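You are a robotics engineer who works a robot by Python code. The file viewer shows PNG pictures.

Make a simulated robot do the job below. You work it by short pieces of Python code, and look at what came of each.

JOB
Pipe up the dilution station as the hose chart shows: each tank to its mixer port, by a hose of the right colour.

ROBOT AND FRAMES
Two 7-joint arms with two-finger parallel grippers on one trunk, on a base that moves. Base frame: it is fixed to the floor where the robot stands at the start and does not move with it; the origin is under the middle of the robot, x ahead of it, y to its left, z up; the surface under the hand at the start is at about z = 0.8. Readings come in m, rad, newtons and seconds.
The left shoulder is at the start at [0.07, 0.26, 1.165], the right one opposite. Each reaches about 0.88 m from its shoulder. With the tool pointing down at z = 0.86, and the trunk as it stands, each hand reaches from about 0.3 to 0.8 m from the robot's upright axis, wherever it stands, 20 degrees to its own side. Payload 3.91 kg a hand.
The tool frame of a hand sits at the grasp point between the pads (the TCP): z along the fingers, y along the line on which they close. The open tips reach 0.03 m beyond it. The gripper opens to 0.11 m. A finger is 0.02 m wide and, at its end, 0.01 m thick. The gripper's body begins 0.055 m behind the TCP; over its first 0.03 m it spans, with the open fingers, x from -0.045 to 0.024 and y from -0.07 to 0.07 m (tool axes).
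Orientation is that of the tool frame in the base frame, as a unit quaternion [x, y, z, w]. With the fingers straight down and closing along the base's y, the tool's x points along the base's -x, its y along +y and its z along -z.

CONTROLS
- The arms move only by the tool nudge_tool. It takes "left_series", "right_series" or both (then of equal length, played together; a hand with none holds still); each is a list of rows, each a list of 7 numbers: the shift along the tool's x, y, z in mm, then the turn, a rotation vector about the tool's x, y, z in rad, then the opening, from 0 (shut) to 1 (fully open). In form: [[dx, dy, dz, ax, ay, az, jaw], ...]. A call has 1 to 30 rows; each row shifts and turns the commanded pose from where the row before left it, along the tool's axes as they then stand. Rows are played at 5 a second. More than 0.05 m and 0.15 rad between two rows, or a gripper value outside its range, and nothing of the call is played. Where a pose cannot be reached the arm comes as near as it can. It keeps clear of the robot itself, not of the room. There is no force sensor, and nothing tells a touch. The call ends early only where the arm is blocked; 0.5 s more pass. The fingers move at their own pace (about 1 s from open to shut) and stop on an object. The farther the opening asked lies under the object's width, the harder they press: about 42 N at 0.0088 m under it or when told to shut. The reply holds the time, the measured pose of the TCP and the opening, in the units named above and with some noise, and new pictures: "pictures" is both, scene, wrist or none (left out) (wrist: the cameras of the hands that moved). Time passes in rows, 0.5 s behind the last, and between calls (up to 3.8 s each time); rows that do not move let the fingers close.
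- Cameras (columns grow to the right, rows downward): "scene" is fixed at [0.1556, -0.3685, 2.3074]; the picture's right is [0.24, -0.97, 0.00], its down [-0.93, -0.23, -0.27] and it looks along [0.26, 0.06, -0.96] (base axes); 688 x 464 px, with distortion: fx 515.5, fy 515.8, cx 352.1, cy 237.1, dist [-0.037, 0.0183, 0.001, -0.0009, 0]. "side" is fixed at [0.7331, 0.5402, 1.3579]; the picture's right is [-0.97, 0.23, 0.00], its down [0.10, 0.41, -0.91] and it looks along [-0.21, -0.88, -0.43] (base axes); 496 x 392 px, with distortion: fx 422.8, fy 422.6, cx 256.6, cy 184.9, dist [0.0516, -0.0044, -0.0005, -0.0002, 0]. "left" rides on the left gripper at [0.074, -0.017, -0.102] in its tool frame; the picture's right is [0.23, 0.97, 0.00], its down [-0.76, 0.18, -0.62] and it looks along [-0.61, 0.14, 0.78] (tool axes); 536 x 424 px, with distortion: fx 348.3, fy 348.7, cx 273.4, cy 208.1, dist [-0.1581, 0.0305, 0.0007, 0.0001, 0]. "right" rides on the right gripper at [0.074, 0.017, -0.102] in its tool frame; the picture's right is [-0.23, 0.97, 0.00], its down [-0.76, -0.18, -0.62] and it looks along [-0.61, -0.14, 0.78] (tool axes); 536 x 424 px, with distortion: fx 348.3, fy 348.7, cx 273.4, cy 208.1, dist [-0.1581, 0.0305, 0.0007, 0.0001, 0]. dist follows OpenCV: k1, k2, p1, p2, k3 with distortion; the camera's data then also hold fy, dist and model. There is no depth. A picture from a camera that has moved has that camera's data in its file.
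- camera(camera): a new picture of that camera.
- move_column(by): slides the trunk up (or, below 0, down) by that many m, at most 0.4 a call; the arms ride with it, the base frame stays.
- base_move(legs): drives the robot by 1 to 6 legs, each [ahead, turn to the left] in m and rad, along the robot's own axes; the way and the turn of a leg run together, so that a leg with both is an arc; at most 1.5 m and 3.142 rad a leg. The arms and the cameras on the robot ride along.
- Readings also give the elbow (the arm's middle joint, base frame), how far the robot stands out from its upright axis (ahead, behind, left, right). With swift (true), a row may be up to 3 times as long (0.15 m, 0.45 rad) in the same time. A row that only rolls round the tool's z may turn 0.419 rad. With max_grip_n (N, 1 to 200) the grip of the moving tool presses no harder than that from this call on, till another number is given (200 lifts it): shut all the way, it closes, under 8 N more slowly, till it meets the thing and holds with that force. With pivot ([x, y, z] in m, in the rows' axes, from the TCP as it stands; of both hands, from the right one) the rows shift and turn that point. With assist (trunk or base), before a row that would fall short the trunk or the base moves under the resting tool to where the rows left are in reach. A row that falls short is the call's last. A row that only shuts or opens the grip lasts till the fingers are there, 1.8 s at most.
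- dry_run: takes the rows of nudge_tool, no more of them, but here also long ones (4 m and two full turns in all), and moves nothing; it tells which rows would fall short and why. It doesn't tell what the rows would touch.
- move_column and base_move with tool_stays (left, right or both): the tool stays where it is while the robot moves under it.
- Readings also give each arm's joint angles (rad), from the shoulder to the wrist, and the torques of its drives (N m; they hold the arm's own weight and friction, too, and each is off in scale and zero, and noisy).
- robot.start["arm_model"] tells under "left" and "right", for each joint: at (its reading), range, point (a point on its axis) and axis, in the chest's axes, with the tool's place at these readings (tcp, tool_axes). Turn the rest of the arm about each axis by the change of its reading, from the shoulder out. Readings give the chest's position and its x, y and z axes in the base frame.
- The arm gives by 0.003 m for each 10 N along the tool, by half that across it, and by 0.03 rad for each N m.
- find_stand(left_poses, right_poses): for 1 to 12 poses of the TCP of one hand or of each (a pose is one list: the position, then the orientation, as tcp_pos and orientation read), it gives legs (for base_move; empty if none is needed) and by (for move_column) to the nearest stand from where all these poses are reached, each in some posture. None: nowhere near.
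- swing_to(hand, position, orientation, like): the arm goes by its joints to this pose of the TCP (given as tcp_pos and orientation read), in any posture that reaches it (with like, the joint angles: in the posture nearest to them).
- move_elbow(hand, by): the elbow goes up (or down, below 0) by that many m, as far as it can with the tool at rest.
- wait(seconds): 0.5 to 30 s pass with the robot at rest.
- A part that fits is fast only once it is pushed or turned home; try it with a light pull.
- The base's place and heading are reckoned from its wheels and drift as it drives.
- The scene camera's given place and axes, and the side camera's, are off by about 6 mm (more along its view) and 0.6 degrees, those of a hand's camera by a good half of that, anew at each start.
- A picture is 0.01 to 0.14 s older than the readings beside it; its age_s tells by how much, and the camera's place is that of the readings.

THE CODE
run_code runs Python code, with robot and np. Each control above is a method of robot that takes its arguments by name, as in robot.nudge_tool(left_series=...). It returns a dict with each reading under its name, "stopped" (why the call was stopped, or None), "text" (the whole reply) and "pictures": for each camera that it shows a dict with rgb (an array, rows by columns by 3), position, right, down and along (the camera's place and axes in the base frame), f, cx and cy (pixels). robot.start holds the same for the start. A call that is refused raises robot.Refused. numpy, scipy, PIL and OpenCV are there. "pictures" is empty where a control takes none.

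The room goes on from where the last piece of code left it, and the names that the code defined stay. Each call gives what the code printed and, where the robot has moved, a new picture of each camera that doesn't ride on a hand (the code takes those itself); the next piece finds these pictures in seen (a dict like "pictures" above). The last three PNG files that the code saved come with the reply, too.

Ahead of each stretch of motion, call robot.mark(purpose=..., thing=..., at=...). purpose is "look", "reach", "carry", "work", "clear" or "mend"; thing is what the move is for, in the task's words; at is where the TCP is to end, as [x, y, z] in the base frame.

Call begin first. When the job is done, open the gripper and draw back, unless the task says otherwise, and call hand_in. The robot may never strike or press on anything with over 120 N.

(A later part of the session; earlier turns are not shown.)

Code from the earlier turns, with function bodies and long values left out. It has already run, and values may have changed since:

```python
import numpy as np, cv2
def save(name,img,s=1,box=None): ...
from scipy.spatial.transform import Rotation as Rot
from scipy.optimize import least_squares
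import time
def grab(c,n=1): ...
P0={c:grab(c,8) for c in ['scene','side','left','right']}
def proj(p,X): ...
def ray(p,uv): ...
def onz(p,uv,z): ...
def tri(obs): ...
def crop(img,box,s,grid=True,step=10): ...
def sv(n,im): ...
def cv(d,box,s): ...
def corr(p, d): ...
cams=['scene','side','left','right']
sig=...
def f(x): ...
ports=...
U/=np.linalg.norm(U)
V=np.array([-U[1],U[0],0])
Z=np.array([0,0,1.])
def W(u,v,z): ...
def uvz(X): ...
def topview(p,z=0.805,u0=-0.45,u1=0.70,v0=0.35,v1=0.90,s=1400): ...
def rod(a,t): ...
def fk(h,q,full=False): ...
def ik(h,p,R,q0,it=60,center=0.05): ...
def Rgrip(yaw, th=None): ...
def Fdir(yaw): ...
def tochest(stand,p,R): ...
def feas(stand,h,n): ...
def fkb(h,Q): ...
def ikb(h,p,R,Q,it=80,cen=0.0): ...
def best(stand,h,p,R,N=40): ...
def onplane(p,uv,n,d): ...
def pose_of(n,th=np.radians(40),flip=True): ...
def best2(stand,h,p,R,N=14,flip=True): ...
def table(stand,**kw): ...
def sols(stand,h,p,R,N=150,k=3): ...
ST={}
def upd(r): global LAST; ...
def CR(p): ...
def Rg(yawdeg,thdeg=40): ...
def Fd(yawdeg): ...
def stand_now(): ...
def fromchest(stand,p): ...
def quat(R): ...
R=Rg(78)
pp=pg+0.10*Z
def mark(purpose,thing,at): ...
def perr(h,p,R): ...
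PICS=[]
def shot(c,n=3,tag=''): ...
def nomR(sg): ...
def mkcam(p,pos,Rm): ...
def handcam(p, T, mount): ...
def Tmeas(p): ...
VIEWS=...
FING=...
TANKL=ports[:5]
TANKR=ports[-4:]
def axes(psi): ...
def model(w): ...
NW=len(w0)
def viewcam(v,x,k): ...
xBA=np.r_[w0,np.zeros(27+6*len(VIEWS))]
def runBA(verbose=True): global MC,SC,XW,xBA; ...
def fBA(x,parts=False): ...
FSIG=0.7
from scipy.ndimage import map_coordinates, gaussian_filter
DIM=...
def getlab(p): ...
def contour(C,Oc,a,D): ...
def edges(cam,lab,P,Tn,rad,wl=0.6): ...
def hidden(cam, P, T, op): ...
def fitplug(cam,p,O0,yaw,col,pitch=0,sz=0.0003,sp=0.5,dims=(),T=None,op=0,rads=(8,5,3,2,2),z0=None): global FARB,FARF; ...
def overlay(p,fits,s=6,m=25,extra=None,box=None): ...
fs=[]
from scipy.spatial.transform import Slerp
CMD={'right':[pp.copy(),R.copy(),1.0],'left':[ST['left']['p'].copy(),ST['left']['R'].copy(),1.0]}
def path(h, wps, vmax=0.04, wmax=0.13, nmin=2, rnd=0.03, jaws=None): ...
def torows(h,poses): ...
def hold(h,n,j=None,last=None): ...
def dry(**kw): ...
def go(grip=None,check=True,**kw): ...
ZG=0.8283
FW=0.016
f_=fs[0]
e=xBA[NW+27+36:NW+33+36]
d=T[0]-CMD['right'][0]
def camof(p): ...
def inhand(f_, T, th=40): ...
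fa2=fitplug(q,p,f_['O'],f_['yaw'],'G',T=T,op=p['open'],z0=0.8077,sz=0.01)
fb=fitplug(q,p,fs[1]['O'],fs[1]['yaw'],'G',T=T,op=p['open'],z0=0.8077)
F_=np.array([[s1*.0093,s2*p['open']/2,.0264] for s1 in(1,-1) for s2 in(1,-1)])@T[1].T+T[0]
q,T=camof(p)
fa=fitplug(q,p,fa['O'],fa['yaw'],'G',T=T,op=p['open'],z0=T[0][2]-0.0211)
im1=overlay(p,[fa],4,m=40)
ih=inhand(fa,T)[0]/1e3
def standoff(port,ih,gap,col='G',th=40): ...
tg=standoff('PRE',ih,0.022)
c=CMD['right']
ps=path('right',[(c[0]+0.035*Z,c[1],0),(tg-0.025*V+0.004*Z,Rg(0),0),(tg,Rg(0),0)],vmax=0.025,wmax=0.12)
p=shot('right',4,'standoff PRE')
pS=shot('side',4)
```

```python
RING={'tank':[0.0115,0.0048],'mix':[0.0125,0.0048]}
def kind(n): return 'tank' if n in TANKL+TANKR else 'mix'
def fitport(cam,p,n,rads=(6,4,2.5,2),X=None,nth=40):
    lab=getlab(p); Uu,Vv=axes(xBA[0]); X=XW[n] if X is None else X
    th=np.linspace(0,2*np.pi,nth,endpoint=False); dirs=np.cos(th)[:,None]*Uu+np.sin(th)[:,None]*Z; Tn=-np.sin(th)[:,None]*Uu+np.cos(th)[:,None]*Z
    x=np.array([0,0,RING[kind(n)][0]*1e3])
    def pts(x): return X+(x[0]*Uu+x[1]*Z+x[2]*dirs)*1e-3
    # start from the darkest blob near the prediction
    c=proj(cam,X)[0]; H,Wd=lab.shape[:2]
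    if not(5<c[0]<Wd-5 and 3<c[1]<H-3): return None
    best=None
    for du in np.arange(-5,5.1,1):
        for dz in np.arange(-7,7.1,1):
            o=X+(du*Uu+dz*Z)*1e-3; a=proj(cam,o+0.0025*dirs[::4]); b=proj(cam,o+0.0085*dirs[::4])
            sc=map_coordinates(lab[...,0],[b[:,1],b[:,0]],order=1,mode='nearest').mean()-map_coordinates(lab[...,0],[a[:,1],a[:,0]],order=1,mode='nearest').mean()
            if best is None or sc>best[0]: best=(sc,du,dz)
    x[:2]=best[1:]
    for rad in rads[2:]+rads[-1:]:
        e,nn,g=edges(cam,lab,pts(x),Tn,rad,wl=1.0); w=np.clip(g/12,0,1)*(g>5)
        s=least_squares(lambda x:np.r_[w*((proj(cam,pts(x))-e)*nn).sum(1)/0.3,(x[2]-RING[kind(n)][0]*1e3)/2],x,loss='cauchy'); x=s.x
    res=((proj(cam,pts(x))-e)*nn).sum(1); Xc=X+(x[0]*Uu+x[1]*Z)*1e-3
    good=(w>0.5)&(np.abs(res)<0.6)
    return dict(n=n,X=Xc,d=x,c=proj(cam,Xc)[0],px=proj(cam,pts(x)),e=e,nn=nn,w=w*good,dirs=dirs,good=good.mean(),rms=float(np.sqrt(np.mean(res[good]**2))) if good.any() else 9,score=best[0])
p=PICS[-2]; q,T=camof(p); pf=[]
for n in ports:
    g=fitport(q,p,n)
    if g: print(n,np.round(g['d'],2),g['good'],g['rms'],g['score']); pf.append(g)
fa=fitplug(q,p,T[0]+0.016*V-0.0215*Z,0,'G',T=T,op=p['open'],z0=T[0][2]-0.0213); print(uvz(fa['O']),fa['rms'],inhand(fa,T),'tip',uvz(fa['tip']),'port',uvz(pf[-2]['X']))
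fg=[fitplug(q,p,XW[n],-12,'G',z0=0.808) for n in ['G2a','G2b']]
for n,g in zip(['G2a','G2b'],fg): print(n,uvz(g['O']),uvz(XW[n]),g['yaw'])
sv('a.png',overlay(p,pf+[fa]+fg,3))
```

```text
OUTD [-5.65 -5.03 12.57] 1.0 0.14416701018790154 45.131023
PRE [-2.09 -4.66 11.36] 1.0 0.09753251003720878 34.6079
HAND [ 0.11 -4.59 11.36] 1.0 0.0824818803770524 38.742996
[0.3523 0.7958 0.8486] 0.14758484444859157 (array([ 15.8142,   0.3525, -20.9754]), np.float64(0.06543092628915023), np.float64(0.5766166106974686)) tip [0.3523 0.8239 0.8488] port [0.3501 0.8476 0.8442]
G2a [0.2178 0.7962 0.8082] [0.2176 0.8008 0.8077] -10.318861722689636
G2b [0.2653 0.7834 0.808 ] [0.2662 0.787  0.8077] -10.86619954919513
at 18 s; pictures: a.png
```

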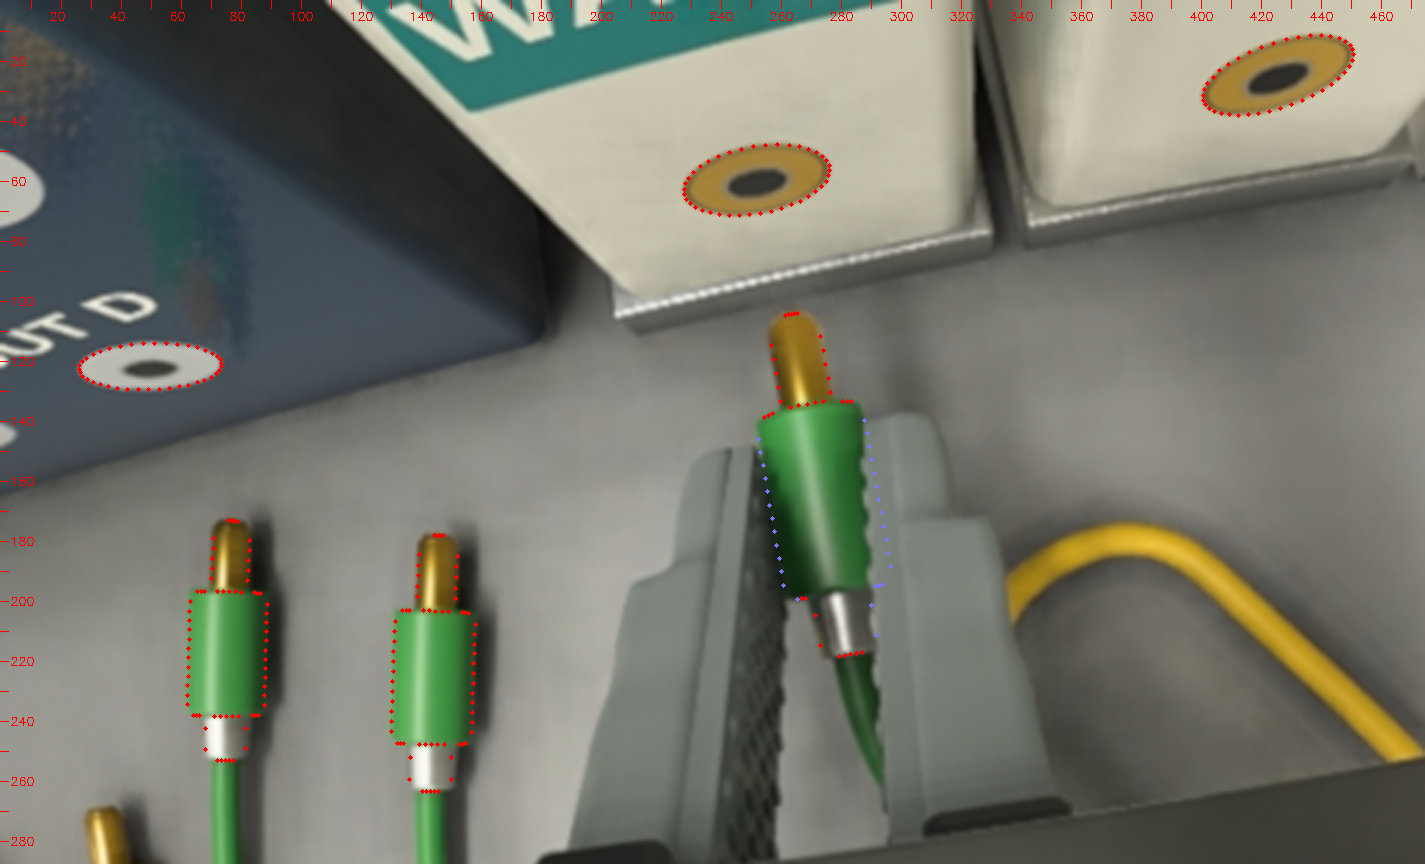

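```python
print([(i,q_['name'],q_['tag']) for i,q_ in enumerate(PICS)])
FING['right']=(np.vstack([FING['right'][0][:4],[[.01,-.0174,.03],[-.01,-.0174,.03],[.01,.0174,.03]]]),np.vstack([[(402.7,118.7),(403.2,159.2),(148.3,170.0),(165.6,203.3)],[(227.8,152.6),(239.9,188),(312.7,135)]]))
PSIG=np.array([.001]*3+[.002]*3)
def fBA(x,parts=False):
    X=model(x[:NW]); r=[];info=[]
    for i,c in enumerate(cams): r.append(x[NW+6*i:NW+6*i+6]/sig[c])
    r.append(x[NW+24:NW+27]/np.array([.006,.006,.008]))
    for k,v in enumerate(VIEWS):
        q=viewcam(v,x,k); ks=list(v['o'])
        e=proj(q,[X[n] for n in ks])-np.array([v['o'][n] for n in ks]); info.append(e)
        r.append((e/v.get('s',0.35)).ravel()); r.append(x[NW+27+6*k:NW+33+6*k]/PSIG)
    dz,dw,dg=x[NW+27:NW+30]
    r[6]=r[6]*np.array([0.3,1,0.5,1,1,1])
    for c in FING:
        i=cams.index(c); q=handcam(P0[c],(np.zeros(3),np.eye(3)),x[NW+6*i:NW+6*i+6]); F_=FING[c][0].copy(); F_[:,2]+=dz; F_[:,0]+=np.sign(F_[:,0])*dw; F_[:,1]+=np.sign(F_[:,1])*dg
        e=proj(q,F_)-FING[c][1]; info.append(e); r.append(e.ravel()/FSIG)
    return info if parts else np.concatenate(r)
p1=PICS[2]; q1,T1=camof(p1)
f1=fitplug(q1,p1,W(0.3112,0.6845,0.8077),74.6,'G',T=T1,op=p1['open']); f2=fitplug(q1,p1,W(0.317,0.6242,0.8077),77,'G',T=T1,op=p1['open'])
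VIEWS.append(dict(p=p1,st=1,s=0.4,o={'G4a':proj(q1,f1['O'])[0],'G4b':proj(q1,f2['O'])[0]}))
VIEWS.append(dict(p=p,st=1,s=0.3,o={**{g['n']:g['c'] for g in pf},'G2a':proj(q,fg[0]['O'])[0],'G2b':proj(q,fg[1]['O'])[0]}))
runBA(); runBA(); print('finger',xBA[NW+27:NW+30]); print(fBA(xBA,True)[8])
```

```text
[(0, 'right', 'pre G4a'), (1, 'side', ''), (2, 'right', 'at G4a open'), (3, 'side', ''), (4, 'right', 'G4a closed'), (5, 'right', 'standoff PRE'), (6, 'side', '')]
world [ 0.002   0.8471 -0.0001  0.8488  0.9089  0.8437] table 0.8003845265424038 sd [0.0023 0.0011 0.0003 0.0018 0.0017 0.0018] 0.0017525879411005476
u [-0.3415 -0.2642 -0.1859 -0.1083 -0.0302  0.057   0.1094  0.1613  0.2135  0.2654  0.0829  0.1354  0.1874  0.2395  0.3535  0.4317  0.5098  0.5878]
{'scene': array([-0.0004, -0.0007,  0.0112, -0.0068, -0.0043,  0.0015]), 'side': array([ 0.0022,  0.005 , -0.0001, -0.0002,  0.0027,  0.0041]), 'left': array([-0.0031, -0.002 ,  0.0031, -0.0002,  0.0001,  0.0059]), 'right': array([ 0.0021,  0.0002,  0.0005,  0.0012,  0.0015, -0.0044])} 
sd [0.0006 0.0004 0.0018 0.0023 0.0021 0.0021 0.0007 0.0004 0.0017 0.0023 0.002  0.0019]
base [-0.0027  0.0011  0.0039]
rms [0.23, 0.33, 0.16, 0.2, 0.23, 0.18, 0.19, 0.08, 0.51, 0.52, 0.46]
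[ 0.1891  0.0469  0.2106 -1.0314 -0.2079  0.1425 -0.774  -0.4607  0.2251  0.1329  0.4384  0.2323 -0.9094  0.7488] [ 0.1726 -0.3033 -0.2761  0.0528  0.393  -0.5699 -0.6628  0.7442]
pose corr [[-0.  -0.2  0.4  0.6 -0.4  0.3]
 [ 0.2  0.1  0.2 -0.2 -1.  -0.3]
 [-0.8 -0.2  0.   0.4  0.7  0.5]
 [ 0.2  0.6 -0.8 -1.3  0.4 -0.3]
 [ 0.7 -0.3  0.1 -0.1  0.2 -0.7]
 [ 0.8 -0.1  0.  -0.   0.   0. ]
 [ 1.4 -1.7  0.1 -0.3  0.2  0.5]]
world [ 0.0018  0.8463 -0.0002  0.8498  0.9098  0.8447] table 0.8016062441997386 sd [0.0023 0.001  0.0003 0.0016 0.0015 0.0016] 0.0015621680551547383
u [-0.3412 -0.264  -0.1858 -0.1083 -0.0303  0.0568  0.1091  0.1609  0.2131  0.265   0.0826  0.1351  0.187   0.2391  0.353   0.4309  0.5088  0.5868]
{'scene': array([-0.0001, -0.0006,  0.0119, -0.0072, -0.0047,  0.0024]), 'side': array([ 0.0024,  0.0036,  0.0008, -0.0005,  0.0036,  0.0037]), 'left': array([-0.0021, -0.0022,  0.0034, -0.0016, -0.0002,  0.0056]), 'right': array([ 0.0031,  0.0003,  0.0003,  0.0013,  0.0013, -0.0036])} 
sd [0.0006 0.0004 0.0014 0.0023 0.0022 0.0021 0.0006 0.0003 0.0014 0.0022 0.002  0.0019]
base [-0.0022  0.0009  0.0045]
rms [0.23, 0.33, 0.17, 0.22, 0.24, 0.17, 0.13, 0.06, 0.26, 0.4, 0.49]
[-0.0268 -0.0485  0.0428 -1.1351  0.37    0.1012 -0.2024 -0.5008 -0.2513  0.252   0.0173  0.3197  0.0698  0.5019] [ 0.2591 -0.2004 -0.1796  0.1941  0.2608 -0.487  -0.8441  0.8543]
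pose corr [[-0.1 -0.2  0.4  0.6 -0.3  0.5]
 [ 0.1  0.1  0.4 -0.2 -1.5 -0.6]
 [-0.4 -0.1  0.   0.4  0.4 -0.1]
 [ 0.1  0.6 -0.8 -1.7  0.4 -0.3]
 [-0.  -0.1 -0.3  0.5  0.1 -1.3]
 [ 0.   0.1  0.4 -0.  -0.   0.2]
 [ 0.3 -0.5  0.  -0.7  0.8  1.6]]
finger [-0.0007 -0.0004  0.0011]
[[ 0.0779  0.4686]
 [ 0.0981  0.3   ]
 [ 0.0733 -0.131 ]
 [-0.3405 -0.3352]
 [-0.0592 -0.2908]]
at 18 s; pictures: none, as the robot has not moved
```

```python
def runBA(verbose=True):
    global xBA,XW,MC,SC
    xBA=np.r_[xBA,np.zeros(NW+27+6*len(VIEWS)-len(xBA))]; x=xBA.copy()
    for it in range(8):
        r0=fBA(x); J=np.stack([(fBA(x+1e-6*np.eye(len(x))[i])-r0)/1e-6 for i in range(len(x))],1)
        w=1/np.sqrt(1+(r0/2)**2); H=J.T@(J*w[:,None]); dx=-np.linalg.solve(H,J.T@(w*r0)); x+=dx
        if np.abs(dx).max()<3e-5: break
    xBA=x; XW=model(xBA[:NW])
    MC={c:xBA[NW+6*i:NW+6*i+6] for i,c in enumerate(cams)}
    SC={c:viewcam(VIEWS[i],xBA,i) for i,c in enumerate(['scene','side'])}
    if verbose:
        sd=np.sqrt(np.diag(np.linalg.inv(H)))
        print('it',it,'world',xBA[:6],'table',xBA[24],'sd',sd[:6],sd[24]); print('u',xBA[6:24]); print(MC['left'],MC['right'],'\nsd',sd[NW+12:NW+24]); print('base',xBA[NW+24:NW+27],'finger',xBA[NW+27:NW+30])
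        inf=fBA(xBA,True); print('rms',[round(float(np.sqrt(np.mean(e**2))),2) for e in inf])
        print('pose corr',np.round(xBA[NW+27:].reshape(-1,6)[2:][-8:]*1000,1))
t=time.time(); runBA(); print(time.time()-t)
def viewT(k):
    T=Tmeas(VIEWS[k]['p']); e=xBA[NW+27+6*k:NW+33+6*k]; return (T[0]+e[:3],T[1]@Rot.from_rotvec(e[3:]).as_matrix())
q1=viewcam(VIEWS[7],xBA,7); T1=viewT(7)
f1=fitplug(q1,p1,XW['G4a'],74.6,'G',T=T1,op=p1['open'],dims=('rs','Ls','rt','Lt','Lf')); print('grasp',uvz(T1[0]),inhand(f1,T1),{k:round(v*1e3,2) for k,v in f1['D'].items()})
DIM['G']=dict(f1['D']); up=inhand(f1,T1)[0][2]/1e3
q=viewcam(VIEWS[8],xBA,8); T=viewT(8)
fa=fitplug(q,p,T[0]+0.016*V+up*Z,0,'G',T=T,op=p['open'],sz=1e-4); print(uvz(T[0]),inhand(fa,T),'tip',uvz(fa['tip']),'port',uvz(XW['PRE']))
for n in ['OUTD','PRE','HAND']: print(n,fitport(q,p,n)['d'])
fr=fitplug(q,p,T[0]+0.016*V+up*Z,0,'G',T=T,op=p['open'],sz=1e-2); print('free z',inhand(fr,T))
pS=PICS[6]; im=overlay(pS,[dict(px=proj(SC['side'],[fa['tip'],fa['O']+fa['a']*0.0127,fa['O']-fa['a']*0.022,XW['PRE'],XW['HAND'],XW['OUTD']]),e=np.zeros((6,2)),w=np.ones(6))],s=16,m=10); sv('a.png',im)
```

```text
it 2 world [ 0.0021  0.8462 -0.0003  0.8499  0.9099  0.8449] table 0.8017221023037439 sd [0.0019 0.0009 0.0003 0.0014 0.0014 0.0014] 0.0014147199229721972
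u [-0.341  -0.2638 -0.1856 -0.1081 -0.0301  0.057   0.1093  0.1612  0.2134  0.2653  0.0829  0.1353  0.1873  0.2394  0.3532  0.4312  0.5092  0.5872]
[-0.0021 -0.0022  0.0032 -0.0016 -0.0002  0.0055] [ 0.0031  0.0003  0.0002  0.0014  0.0014 -0.0038] 
sd [0.0005 0.0004 0.0013 0.0021 0.0019 0.0016 0.0006 0.0003 0.0013 0.002  0.0018 0.0015]
base [-0.0024  0.0009  0.0046] finger [-0.0009 -0.0004  0.0011]
rms [0.23, 0.32, 0.17, 0.21, 0.23, 0.17, 0.14, 0.06, 0.27, 0.39, 0.5]
pose corr [[-0.1 -0.2  0.4  0.7 -0.4  0.6]
 [ 0.1  0.1  0.5 -0.2 -1.6 -0.8]
 [-0.4 -0.2  0.   0.4  0.4 -0.1]
 [ 0.   0.6 -0.8 -1.7  0.5 -0.4]
 [-0.  -0.1 -0.2  0.6  0.2 -1.4]
 [ 0.   0.1  0.4 -0.  -0.   0.2]
 [ 0.4 -0.5  0.  -0.8  1.   1.7]]
1.8533799648284912
grasp [0.3257 0.6792 0.8291] (array([ 16.4151,  -1.4995, -20.1757]), np.float64(0.018575712435276285), np.float64(-0.052452512148575194)) {'rs': np.float64(7.75), 'Ls': np.float64(25.3), 'rt': np.float64(3.62), 'Lt': np.float64(15.47), 'rf': 4.0, 'Lf': np.float64(9.31)}
[0.353  0.7806 0.8696] (array([ 16.7941,   0.1672, -20.1224]), np.float64(0.03161735253704797), np.float64(0.3743887209869699)) tip [0.3529 0.8255 0.8496] port [0.3515 0.8467 0.8499]
OUTD [ 0.4359  0.5615 12.0825]
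PRE [ 0.0072  0.3156 10.9674]
HAND [-0.0012 -0.1459 11.012 ]
free z (array([ 16.6483,   0.0983, -19.4994]), np.float64(0.018151767230810353), np.float64(0.22008215881656573))
at 18 s; pictures: a.png
```

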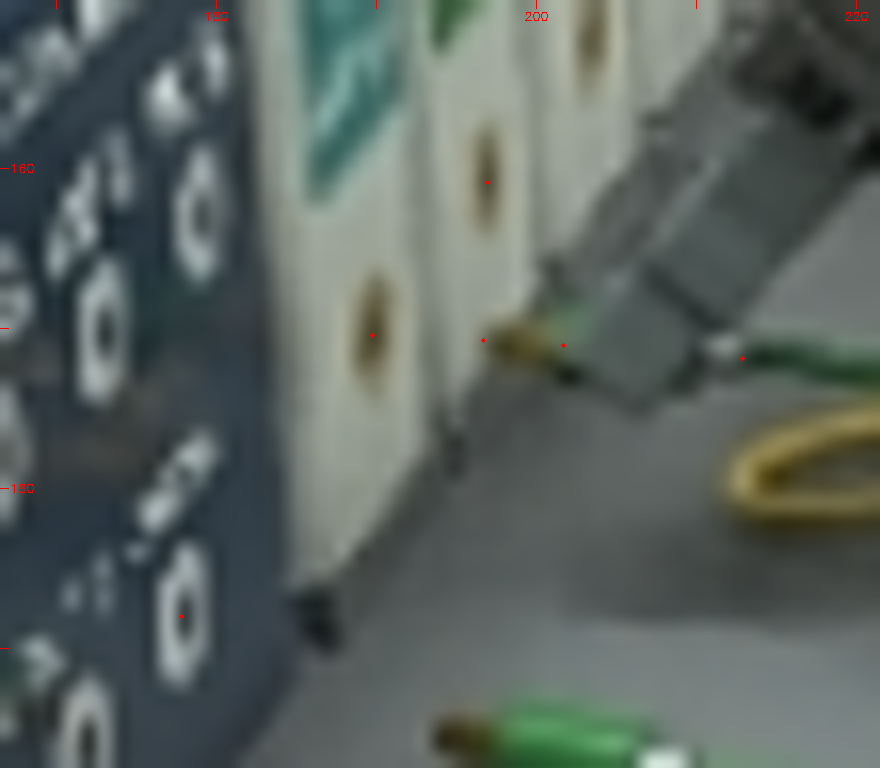

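```python
RING={'tank':[0.011,0.0048],'mix':[0.0121,0.0048]}
def insert_path(h,d,gap,over,Lt=0.0155):
    # d: side and height correction; gap: tip to panel
    c=CMD[h]; tot=gap+Lt+over; Vv=axes(xBA[0])[1]
    ss=[0.25*gap,0.6*gap,0.9*gap,gap+0.003,gap+0.008,gap+0.0125,tot-0.0015,tot]
    fr=[0.6,1,1,1,1,1,1,1]
    return [(c[0]+d*f__+Vv*s_,c[1],c[2]) for s_,f__ in zip(ss,fr)]
dd=XW['PRE']-fa['tip']; gap=dd@V; d=dd-gap*V; print(uvz(d),gap)
ps=insert_path('right',d,gap,0.0025)
mark('work','press the green hose plug into the PRE WASH tank port',ps[-1][0])
tq0=np.array(LAST['right_joint torques'])
r=go(right=ps); print(tq0,r['right_joint torques'])
p=shot('right',4,'in PRE'); pS=shot('side',4); q,T=camof(p)
fi=fitplug(q,p,T[0]+0.0168*V+up*Z,0,'G',T=T,op=p['open'],sz=1e-4); print(inhand(fi,T),'front',uvz(fi['O']+fi['a']*0.01265),uvz(XW['PRE']))
sv('a.png',crop(p['rgb'],(170,50,400,250),6)); sv('b.png',crop(pS['rgb'],(170,130,250,200),12))
```

```text
[-0.0014  0.      0.0003] 0.021208649857482116
right n=8 t=19.9 at [0.3509 0.8181 0.8722] dp(uvz mm) [ 0.4 -2.6  1.4] drot(tool) [-0.0026 -0.0032 -0.0012] open 0.0140 q [ 0.84  0.86 -1.29  1.59 -0.49 -0.72 -1.43] chest z 1.3148
[14.21  7.67  9.38  2.57  1.19 -0.17 -0.11] [17.67, 5.0, 11.54, 1.35, 2.26, -0.06, -0.13]
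(array([ 17.4872,  -0.8049, -20.1084]), np.float64(5.487332831336928), np.float64(1.3605052631391314)) front [0.3515 0.8481 0.8506] [0.3515 0.8467 0.8499]
at 20 s; pictures: scene, side, a.png, b.png
```

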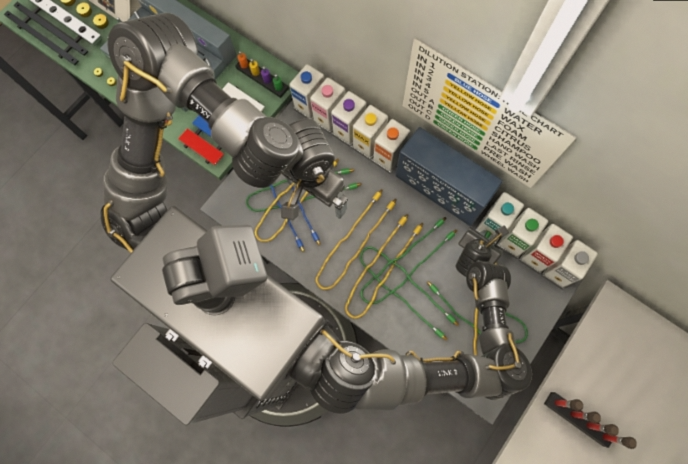

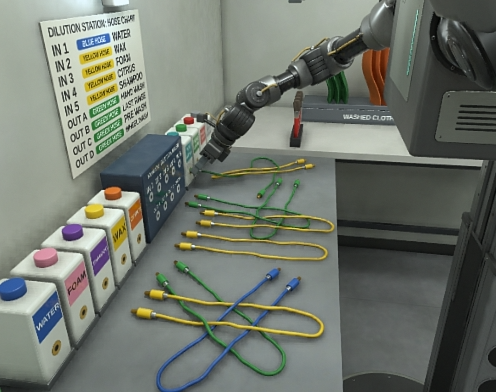

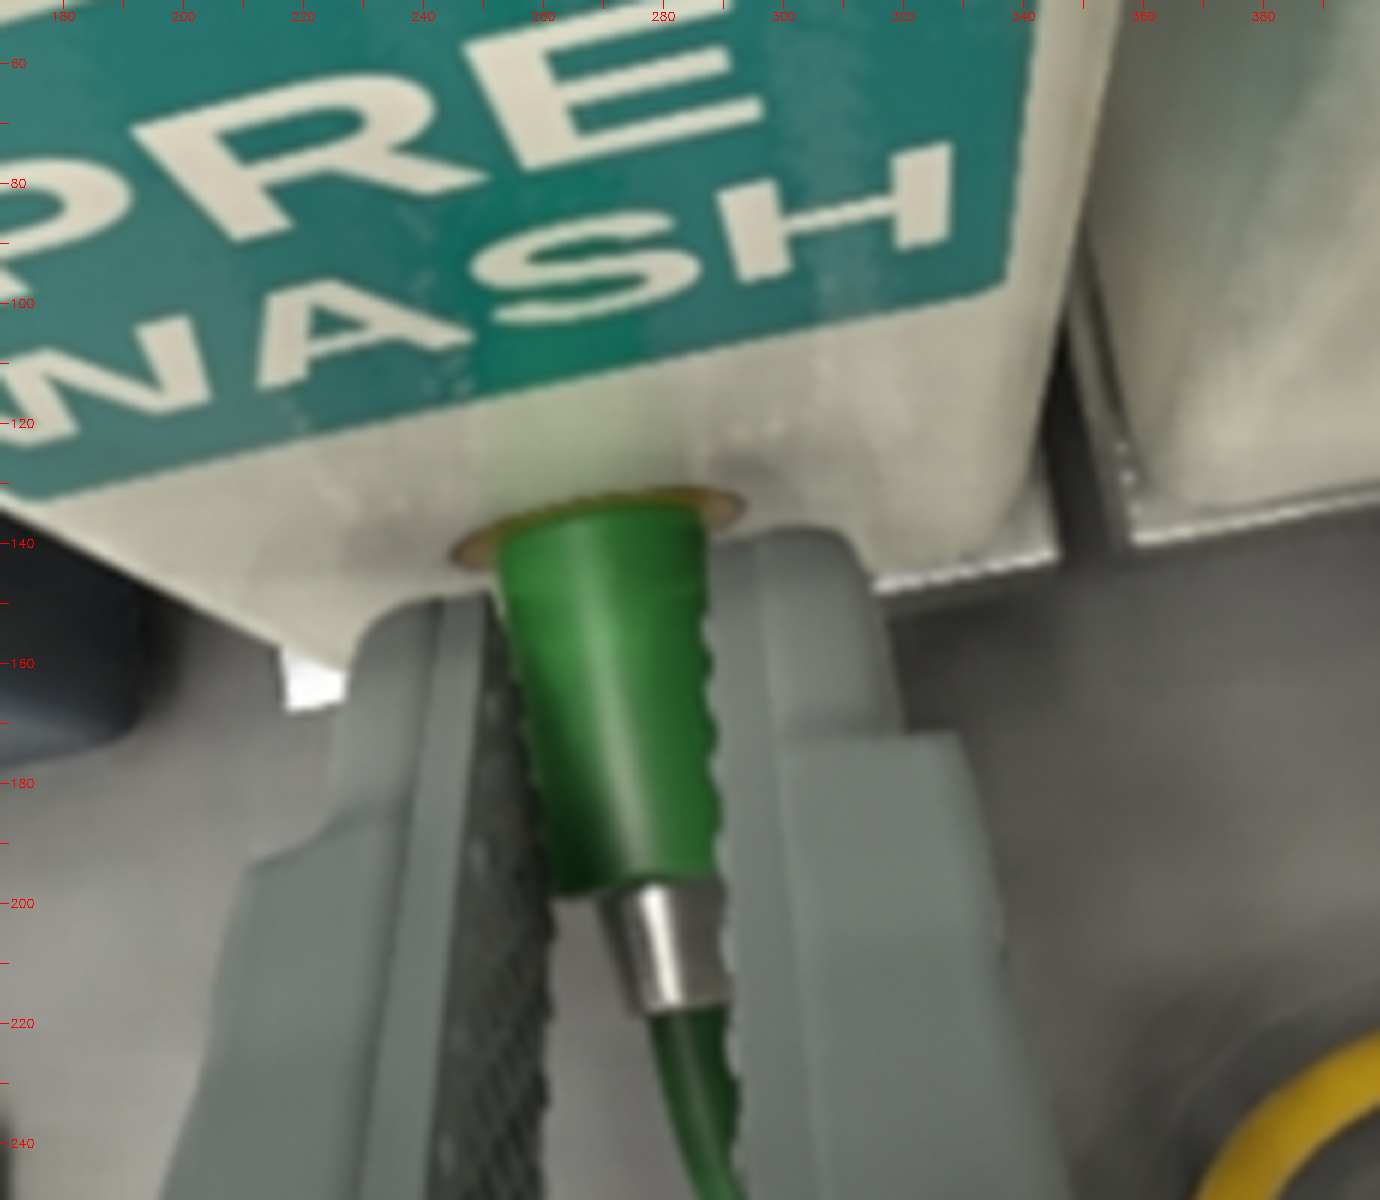

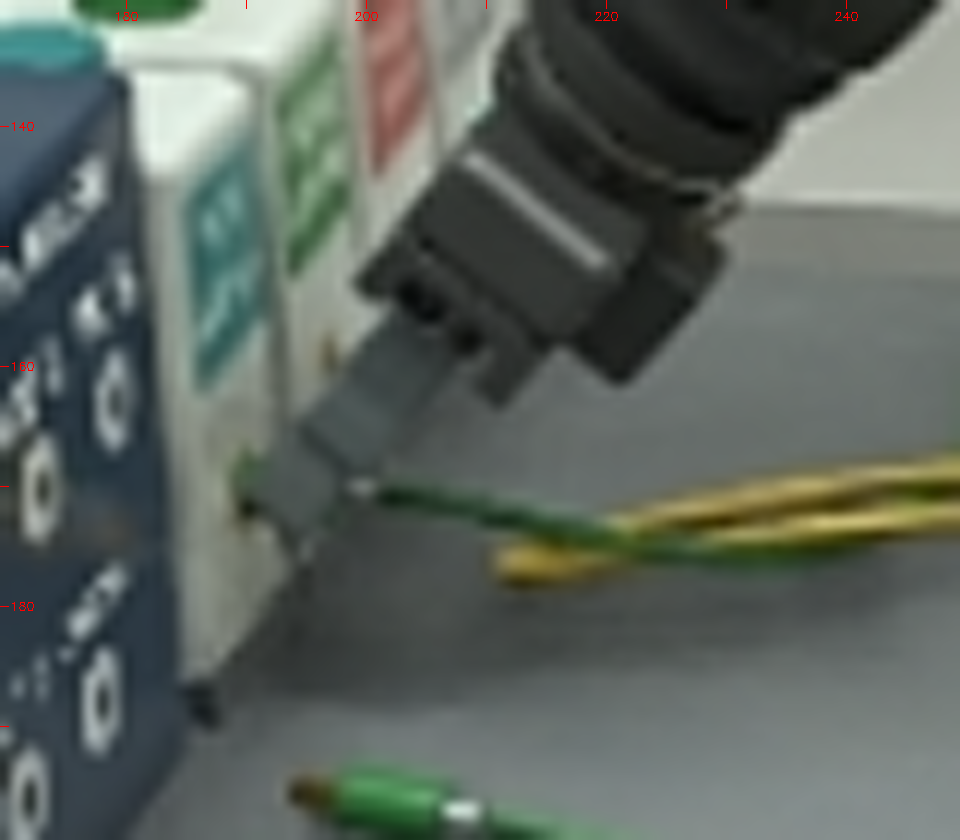

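```python
def force(h,tq,tq0):
    # force that the hand exerts, (u,v,z), from the change of the joint torques
    pp_,RR,pts,axs=fk(h,ST[h]['q'],True); pt=pp_+RR@np.array([0,0,0.026])
    J=np.cross(axs,pt-pts); sg=np.array([.6,.5,.35,.45,.12,.1,.08])
    F=np.linalg.lstsq(J/sg[:,None],(np.array(tq)-np.array(tq0))/sg,rcond=None)[0]
    return np.round([-F[1],F[0],F[2]],1)
print('push',force('right',r['right_joint torques'],tq0))
pin=p
c=CMD['right']; tg=c[0]-0.0038*V
mark('work','light pull on the green hose plug in the PRE WASH port',tg)
r=go(right=[(c[0]-0.0022*V,c[1],0),(tg,c[1],0)]); print('pull',force('right',r['right_joint torques'],tq0),r['right_joint torques'])
p=shot('right',4,'pull PRE')
sv('a.png',np.hstack([crop(pin['rgb'],(220,100,330,230),7),crop(p['rgb'],(220,100,330,230),7)]))
```

```text
push [-1.4  9.5 -3.2]
right n=2 t=20.5 at [0.3508 0.818  0.8721] dp(uvz mm) [0.3 1.2 1.3] drot(tool) [-0.0024 -0.0007 -0.0007] open 0.0140 q [ 0.84  0.87 -1.29  1.6  -0.48 -0.73 -1.43] chest z 1.3139
pull [-1.4  3.2 -2.6] [15.32, 5.72, 9.12, 2.48, 1.34, 0.04, -0.08]
at 21 s; pictures: scene, side, a.png
```

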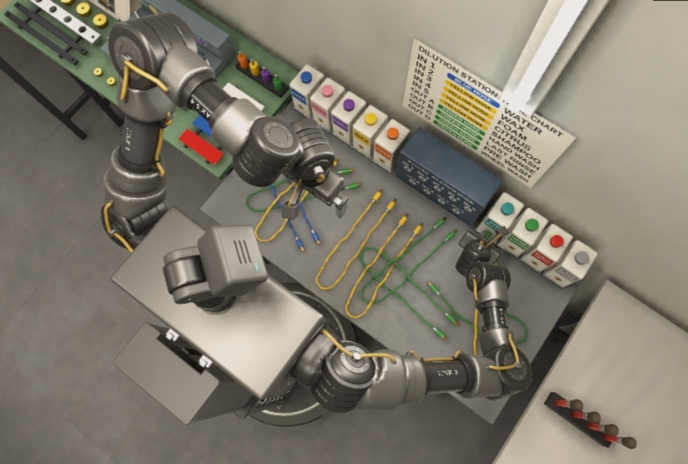

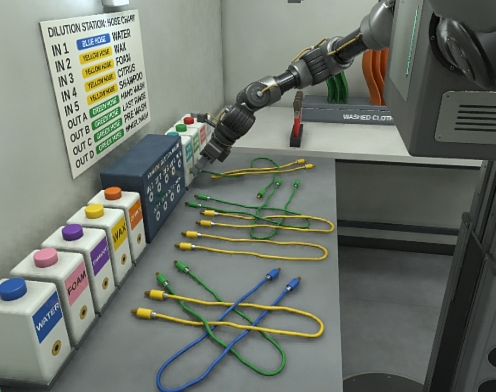

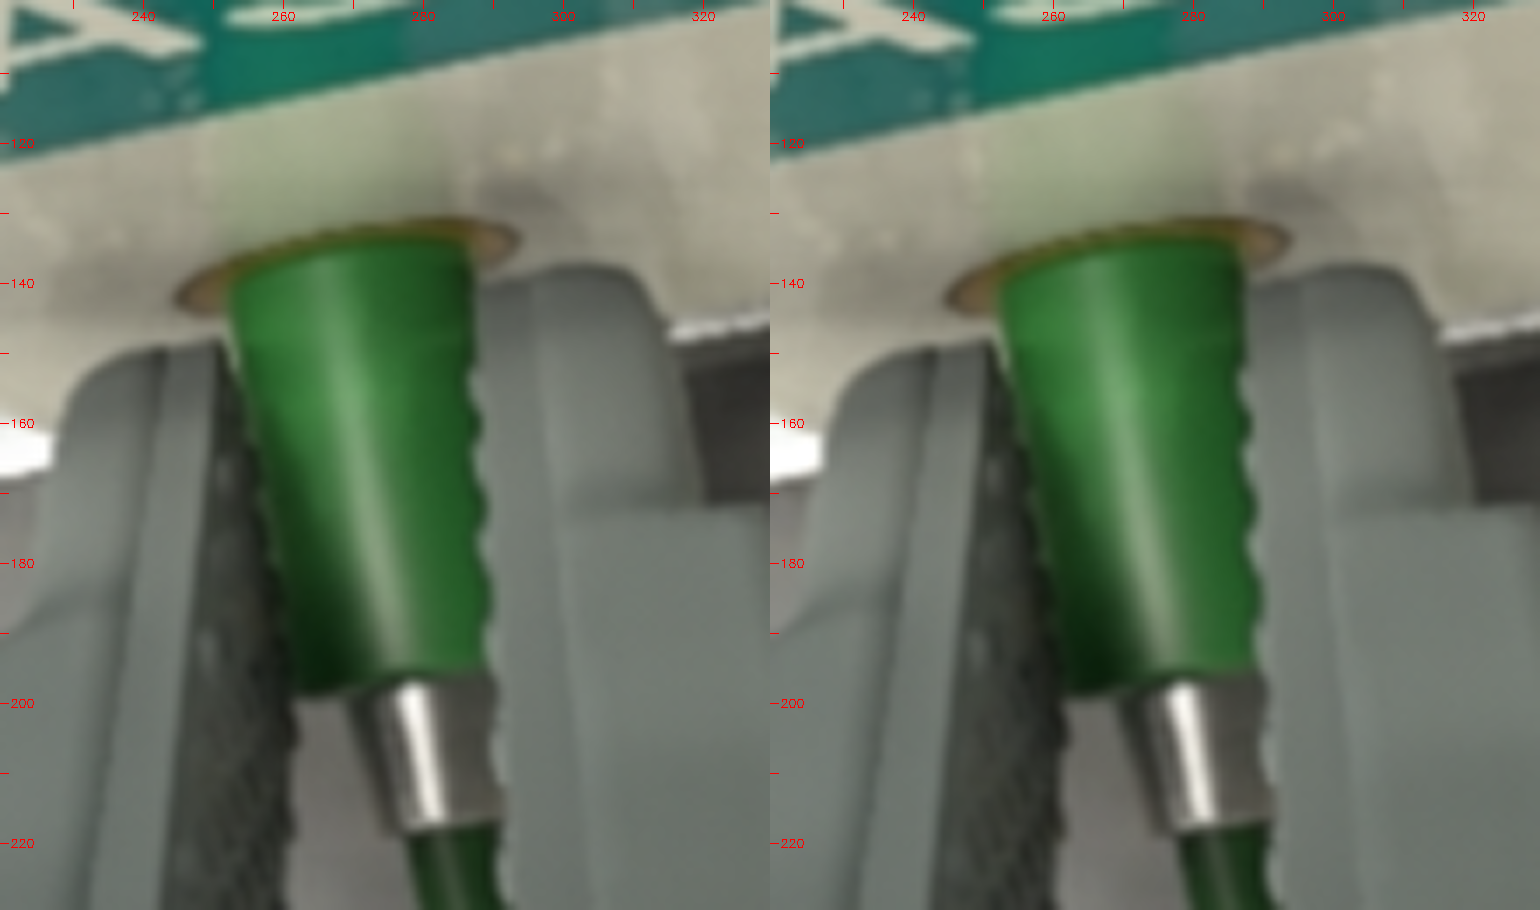

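```python
c=CMD['right']; tg=c[0]-0.002*V
mark('work','light pull on the green hose plug in the PRE WASH port',tg)
r=go(right=[(tg,c[1],0)]); print('pull',force('right',r['right_joint torques'],tq0),r['right_joint torques'])
p=shot('right',4,'pull PRE')
sv('a.png',np.hstack([crop(pin['rgb'],(220,100,330,230),7),crop(p['rgb'],(220,100,330,230),7)]))
```

```text
right n=1 t=21.0 at [0.3508 0.8179 0.872 ] dp(uvz mm) [0.4 3.1 1.2] drot(tool) [-0.002   0.0012 -0.0006] open 0.0140 q [ 0.84  0.87 -1.29  1.6  -0.47 -0.73 -1.43] chest z 1.3141
pull [-1.5 -0.6 -2.1] [13.7, 6.63, 8.03, 2.85, 0.79, 0.23, -0.06]
at 21 s; pictures: scene, side, a.png
```

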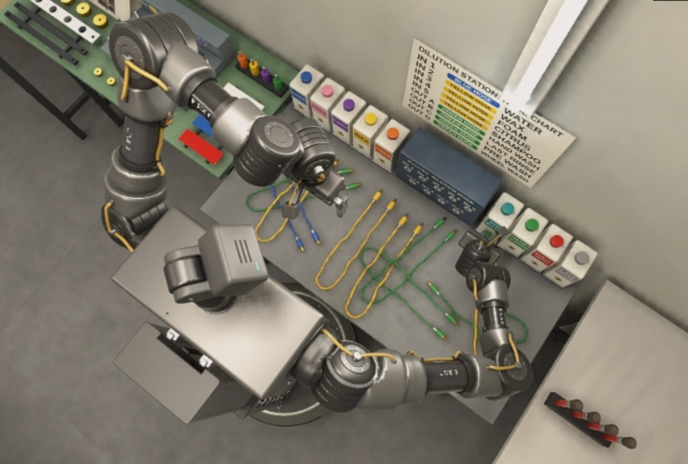

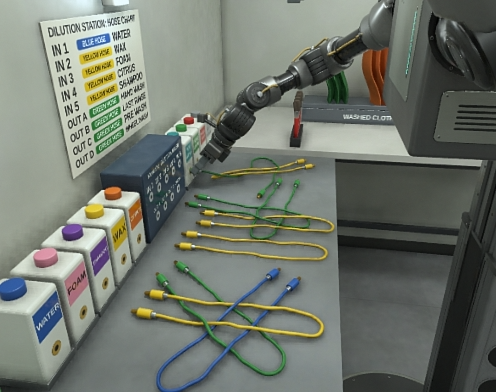

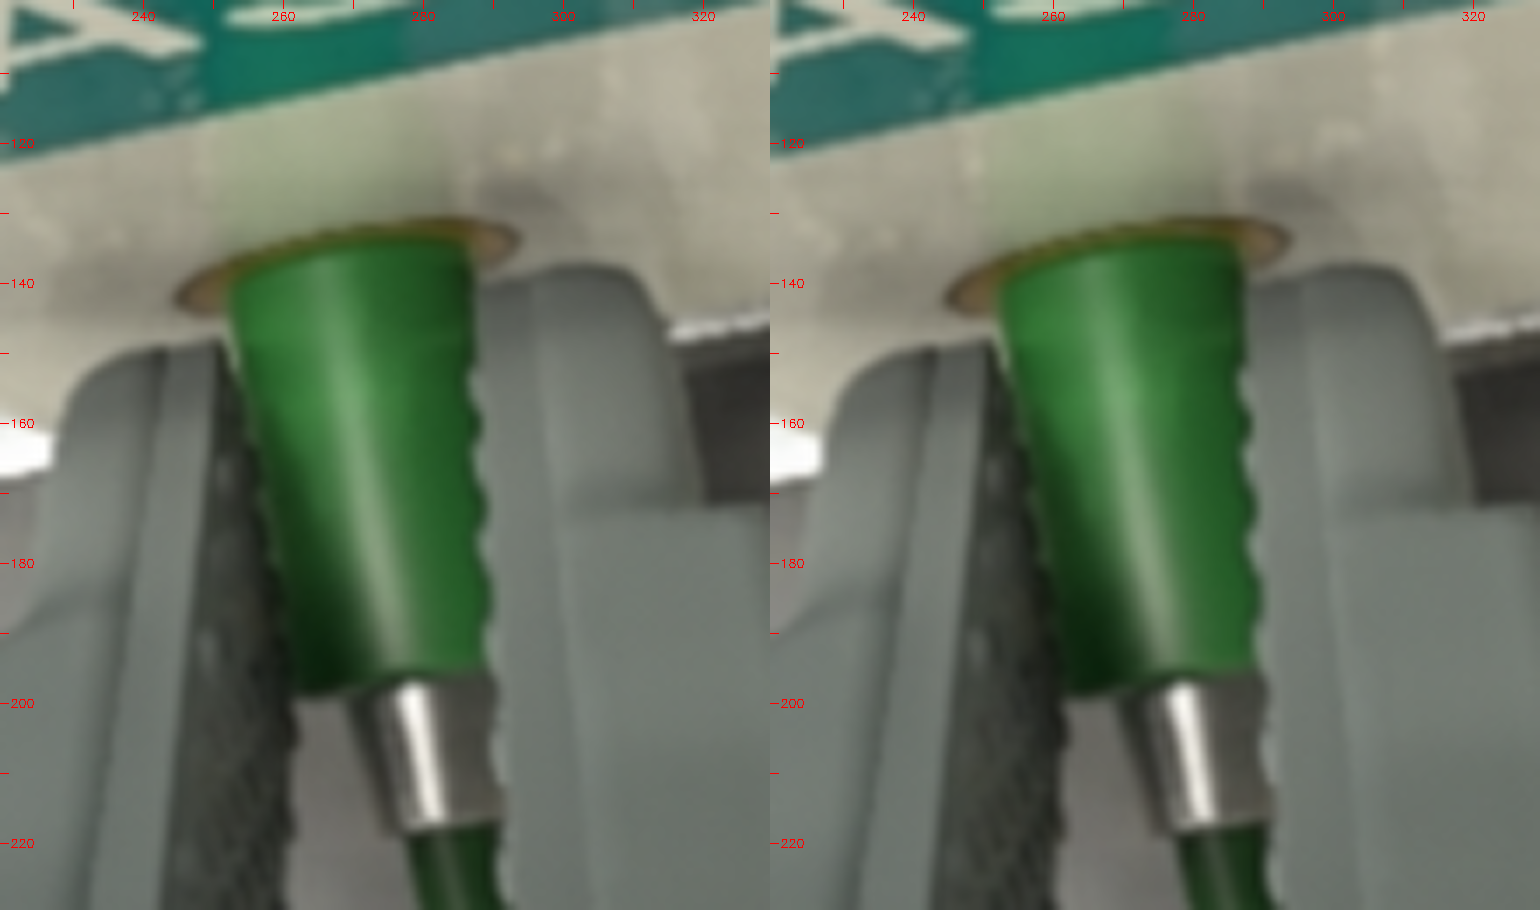

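```python
ZT=0.8012; ZG=0.8312; FW=0.0165
DONE={'PRE':'G4a'}
def gpose(O_,yaw,th=40,z=None):
    g=O_-FW*Fd(yaw); g[2]=ZG if z is None else z; return g,Rg(yaw,th)
def release_wps(h,jaw=0.32,up=0.05):
    c=CMD[h]; return [(c[0]+up*Z-0.025*V,c[1],jaw)]
def release(h,thing,jaw=0.32):
    c=CMD[h]; mark('clear',thing,c[0]+0.05*Z-0.025*V)
    return go(**{h:[(c[0]+0.001*V,c[1],jaw),(c[0]+0.001*V,c[1],jaw)]})
def lookplug(h,O_,yaw,col,n=3,dims=(),show=True,rads=(10,7,5,3,2,2)):
    p=shot(h,n,'look'); q,T=camof(p); O_=O_.copy(); O_[2]=ZT+DIM[col]['rs']
    f_=fitplug(q,p,O_,yaw,col,T=T,op=p['open'],dims=dims,rads=rads); f_['T']=T; f_['p']=p
    print('plug',uvz(f_['O']),'yaw %.1f pitch %.1f rms %.2f used %d'%(f_['yaw'],f_['pitch'],f_['rms'],((f_['w']>0.3)&(np.abs(f_['res'])<0.7)).sum()),'T-cmd',np.round(uvz(T[0]-CMD[h][0])*1e3,1))
    if show: sv('a.png',overlay(p,[f_],3,box=(0,0,536,310)))
    return f_
O2b=onz(viewcam(VIEWS[8],xBA,8),[VIEWS[8]['o']['G2b']],0.809)[0]; print(uvz(O2b))
g,Rr=gpose(O2b,-11)
release('right','green hose plug in the PRE WASH port')
mark('reach','green hose plug (for WHEEL WASH tank)',g)
ps=path('right',release_wps('right',up=0.04)+[(g+0.06*Z,Rr,0.32)],vmax=0.03)
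r=go(right=ps)
f_=lookplug('right',O2b,-11,'G')
def scenetop(n=3):
    pc=grab('scene',n); q=dict(SC['scene']); q['rgb']=pc['rgb']; return topview(q,z=0.807)
def sidepic(n=3,box=(0,110,345,392),s=4):
    return crop(grab('side',n)['rgb'],box,s)
sv('b.png',scenetop())
```

```text
[0.2658 0.7853 0.809 ]
right n=2 t=21.7 at [0.3519 0.8153 0.8708] dp(uvz mm) [ 1.4 -0.5 -0. ] drot(tool) [-0.002   0.0012 -0.0006] open 0.0349 q [ 0.83  0.87 -1.29  1.6  -0.47 -0.73 -1.44] chest z 1.3141
right n=7 t=23.5 at [0.2644 0.7707 0.893 ] dp(uvz mm) [1.7 1.6 1.8] drot(tool) [-0.0009  0.0024  0.0031] open 0.0349 q [ 0.8   0.7  -1.19  1.82 -0.9  -1.18 -0.92] chest z 1.3141
plug [0.2659 0.7861 0.8091] yaw -11.9 pitch -0.2 rms 0.12 used 61 T-cmd [1.2 1.3 0.2]
at 24 s; pictures: scene, side, a.png, b.png
```

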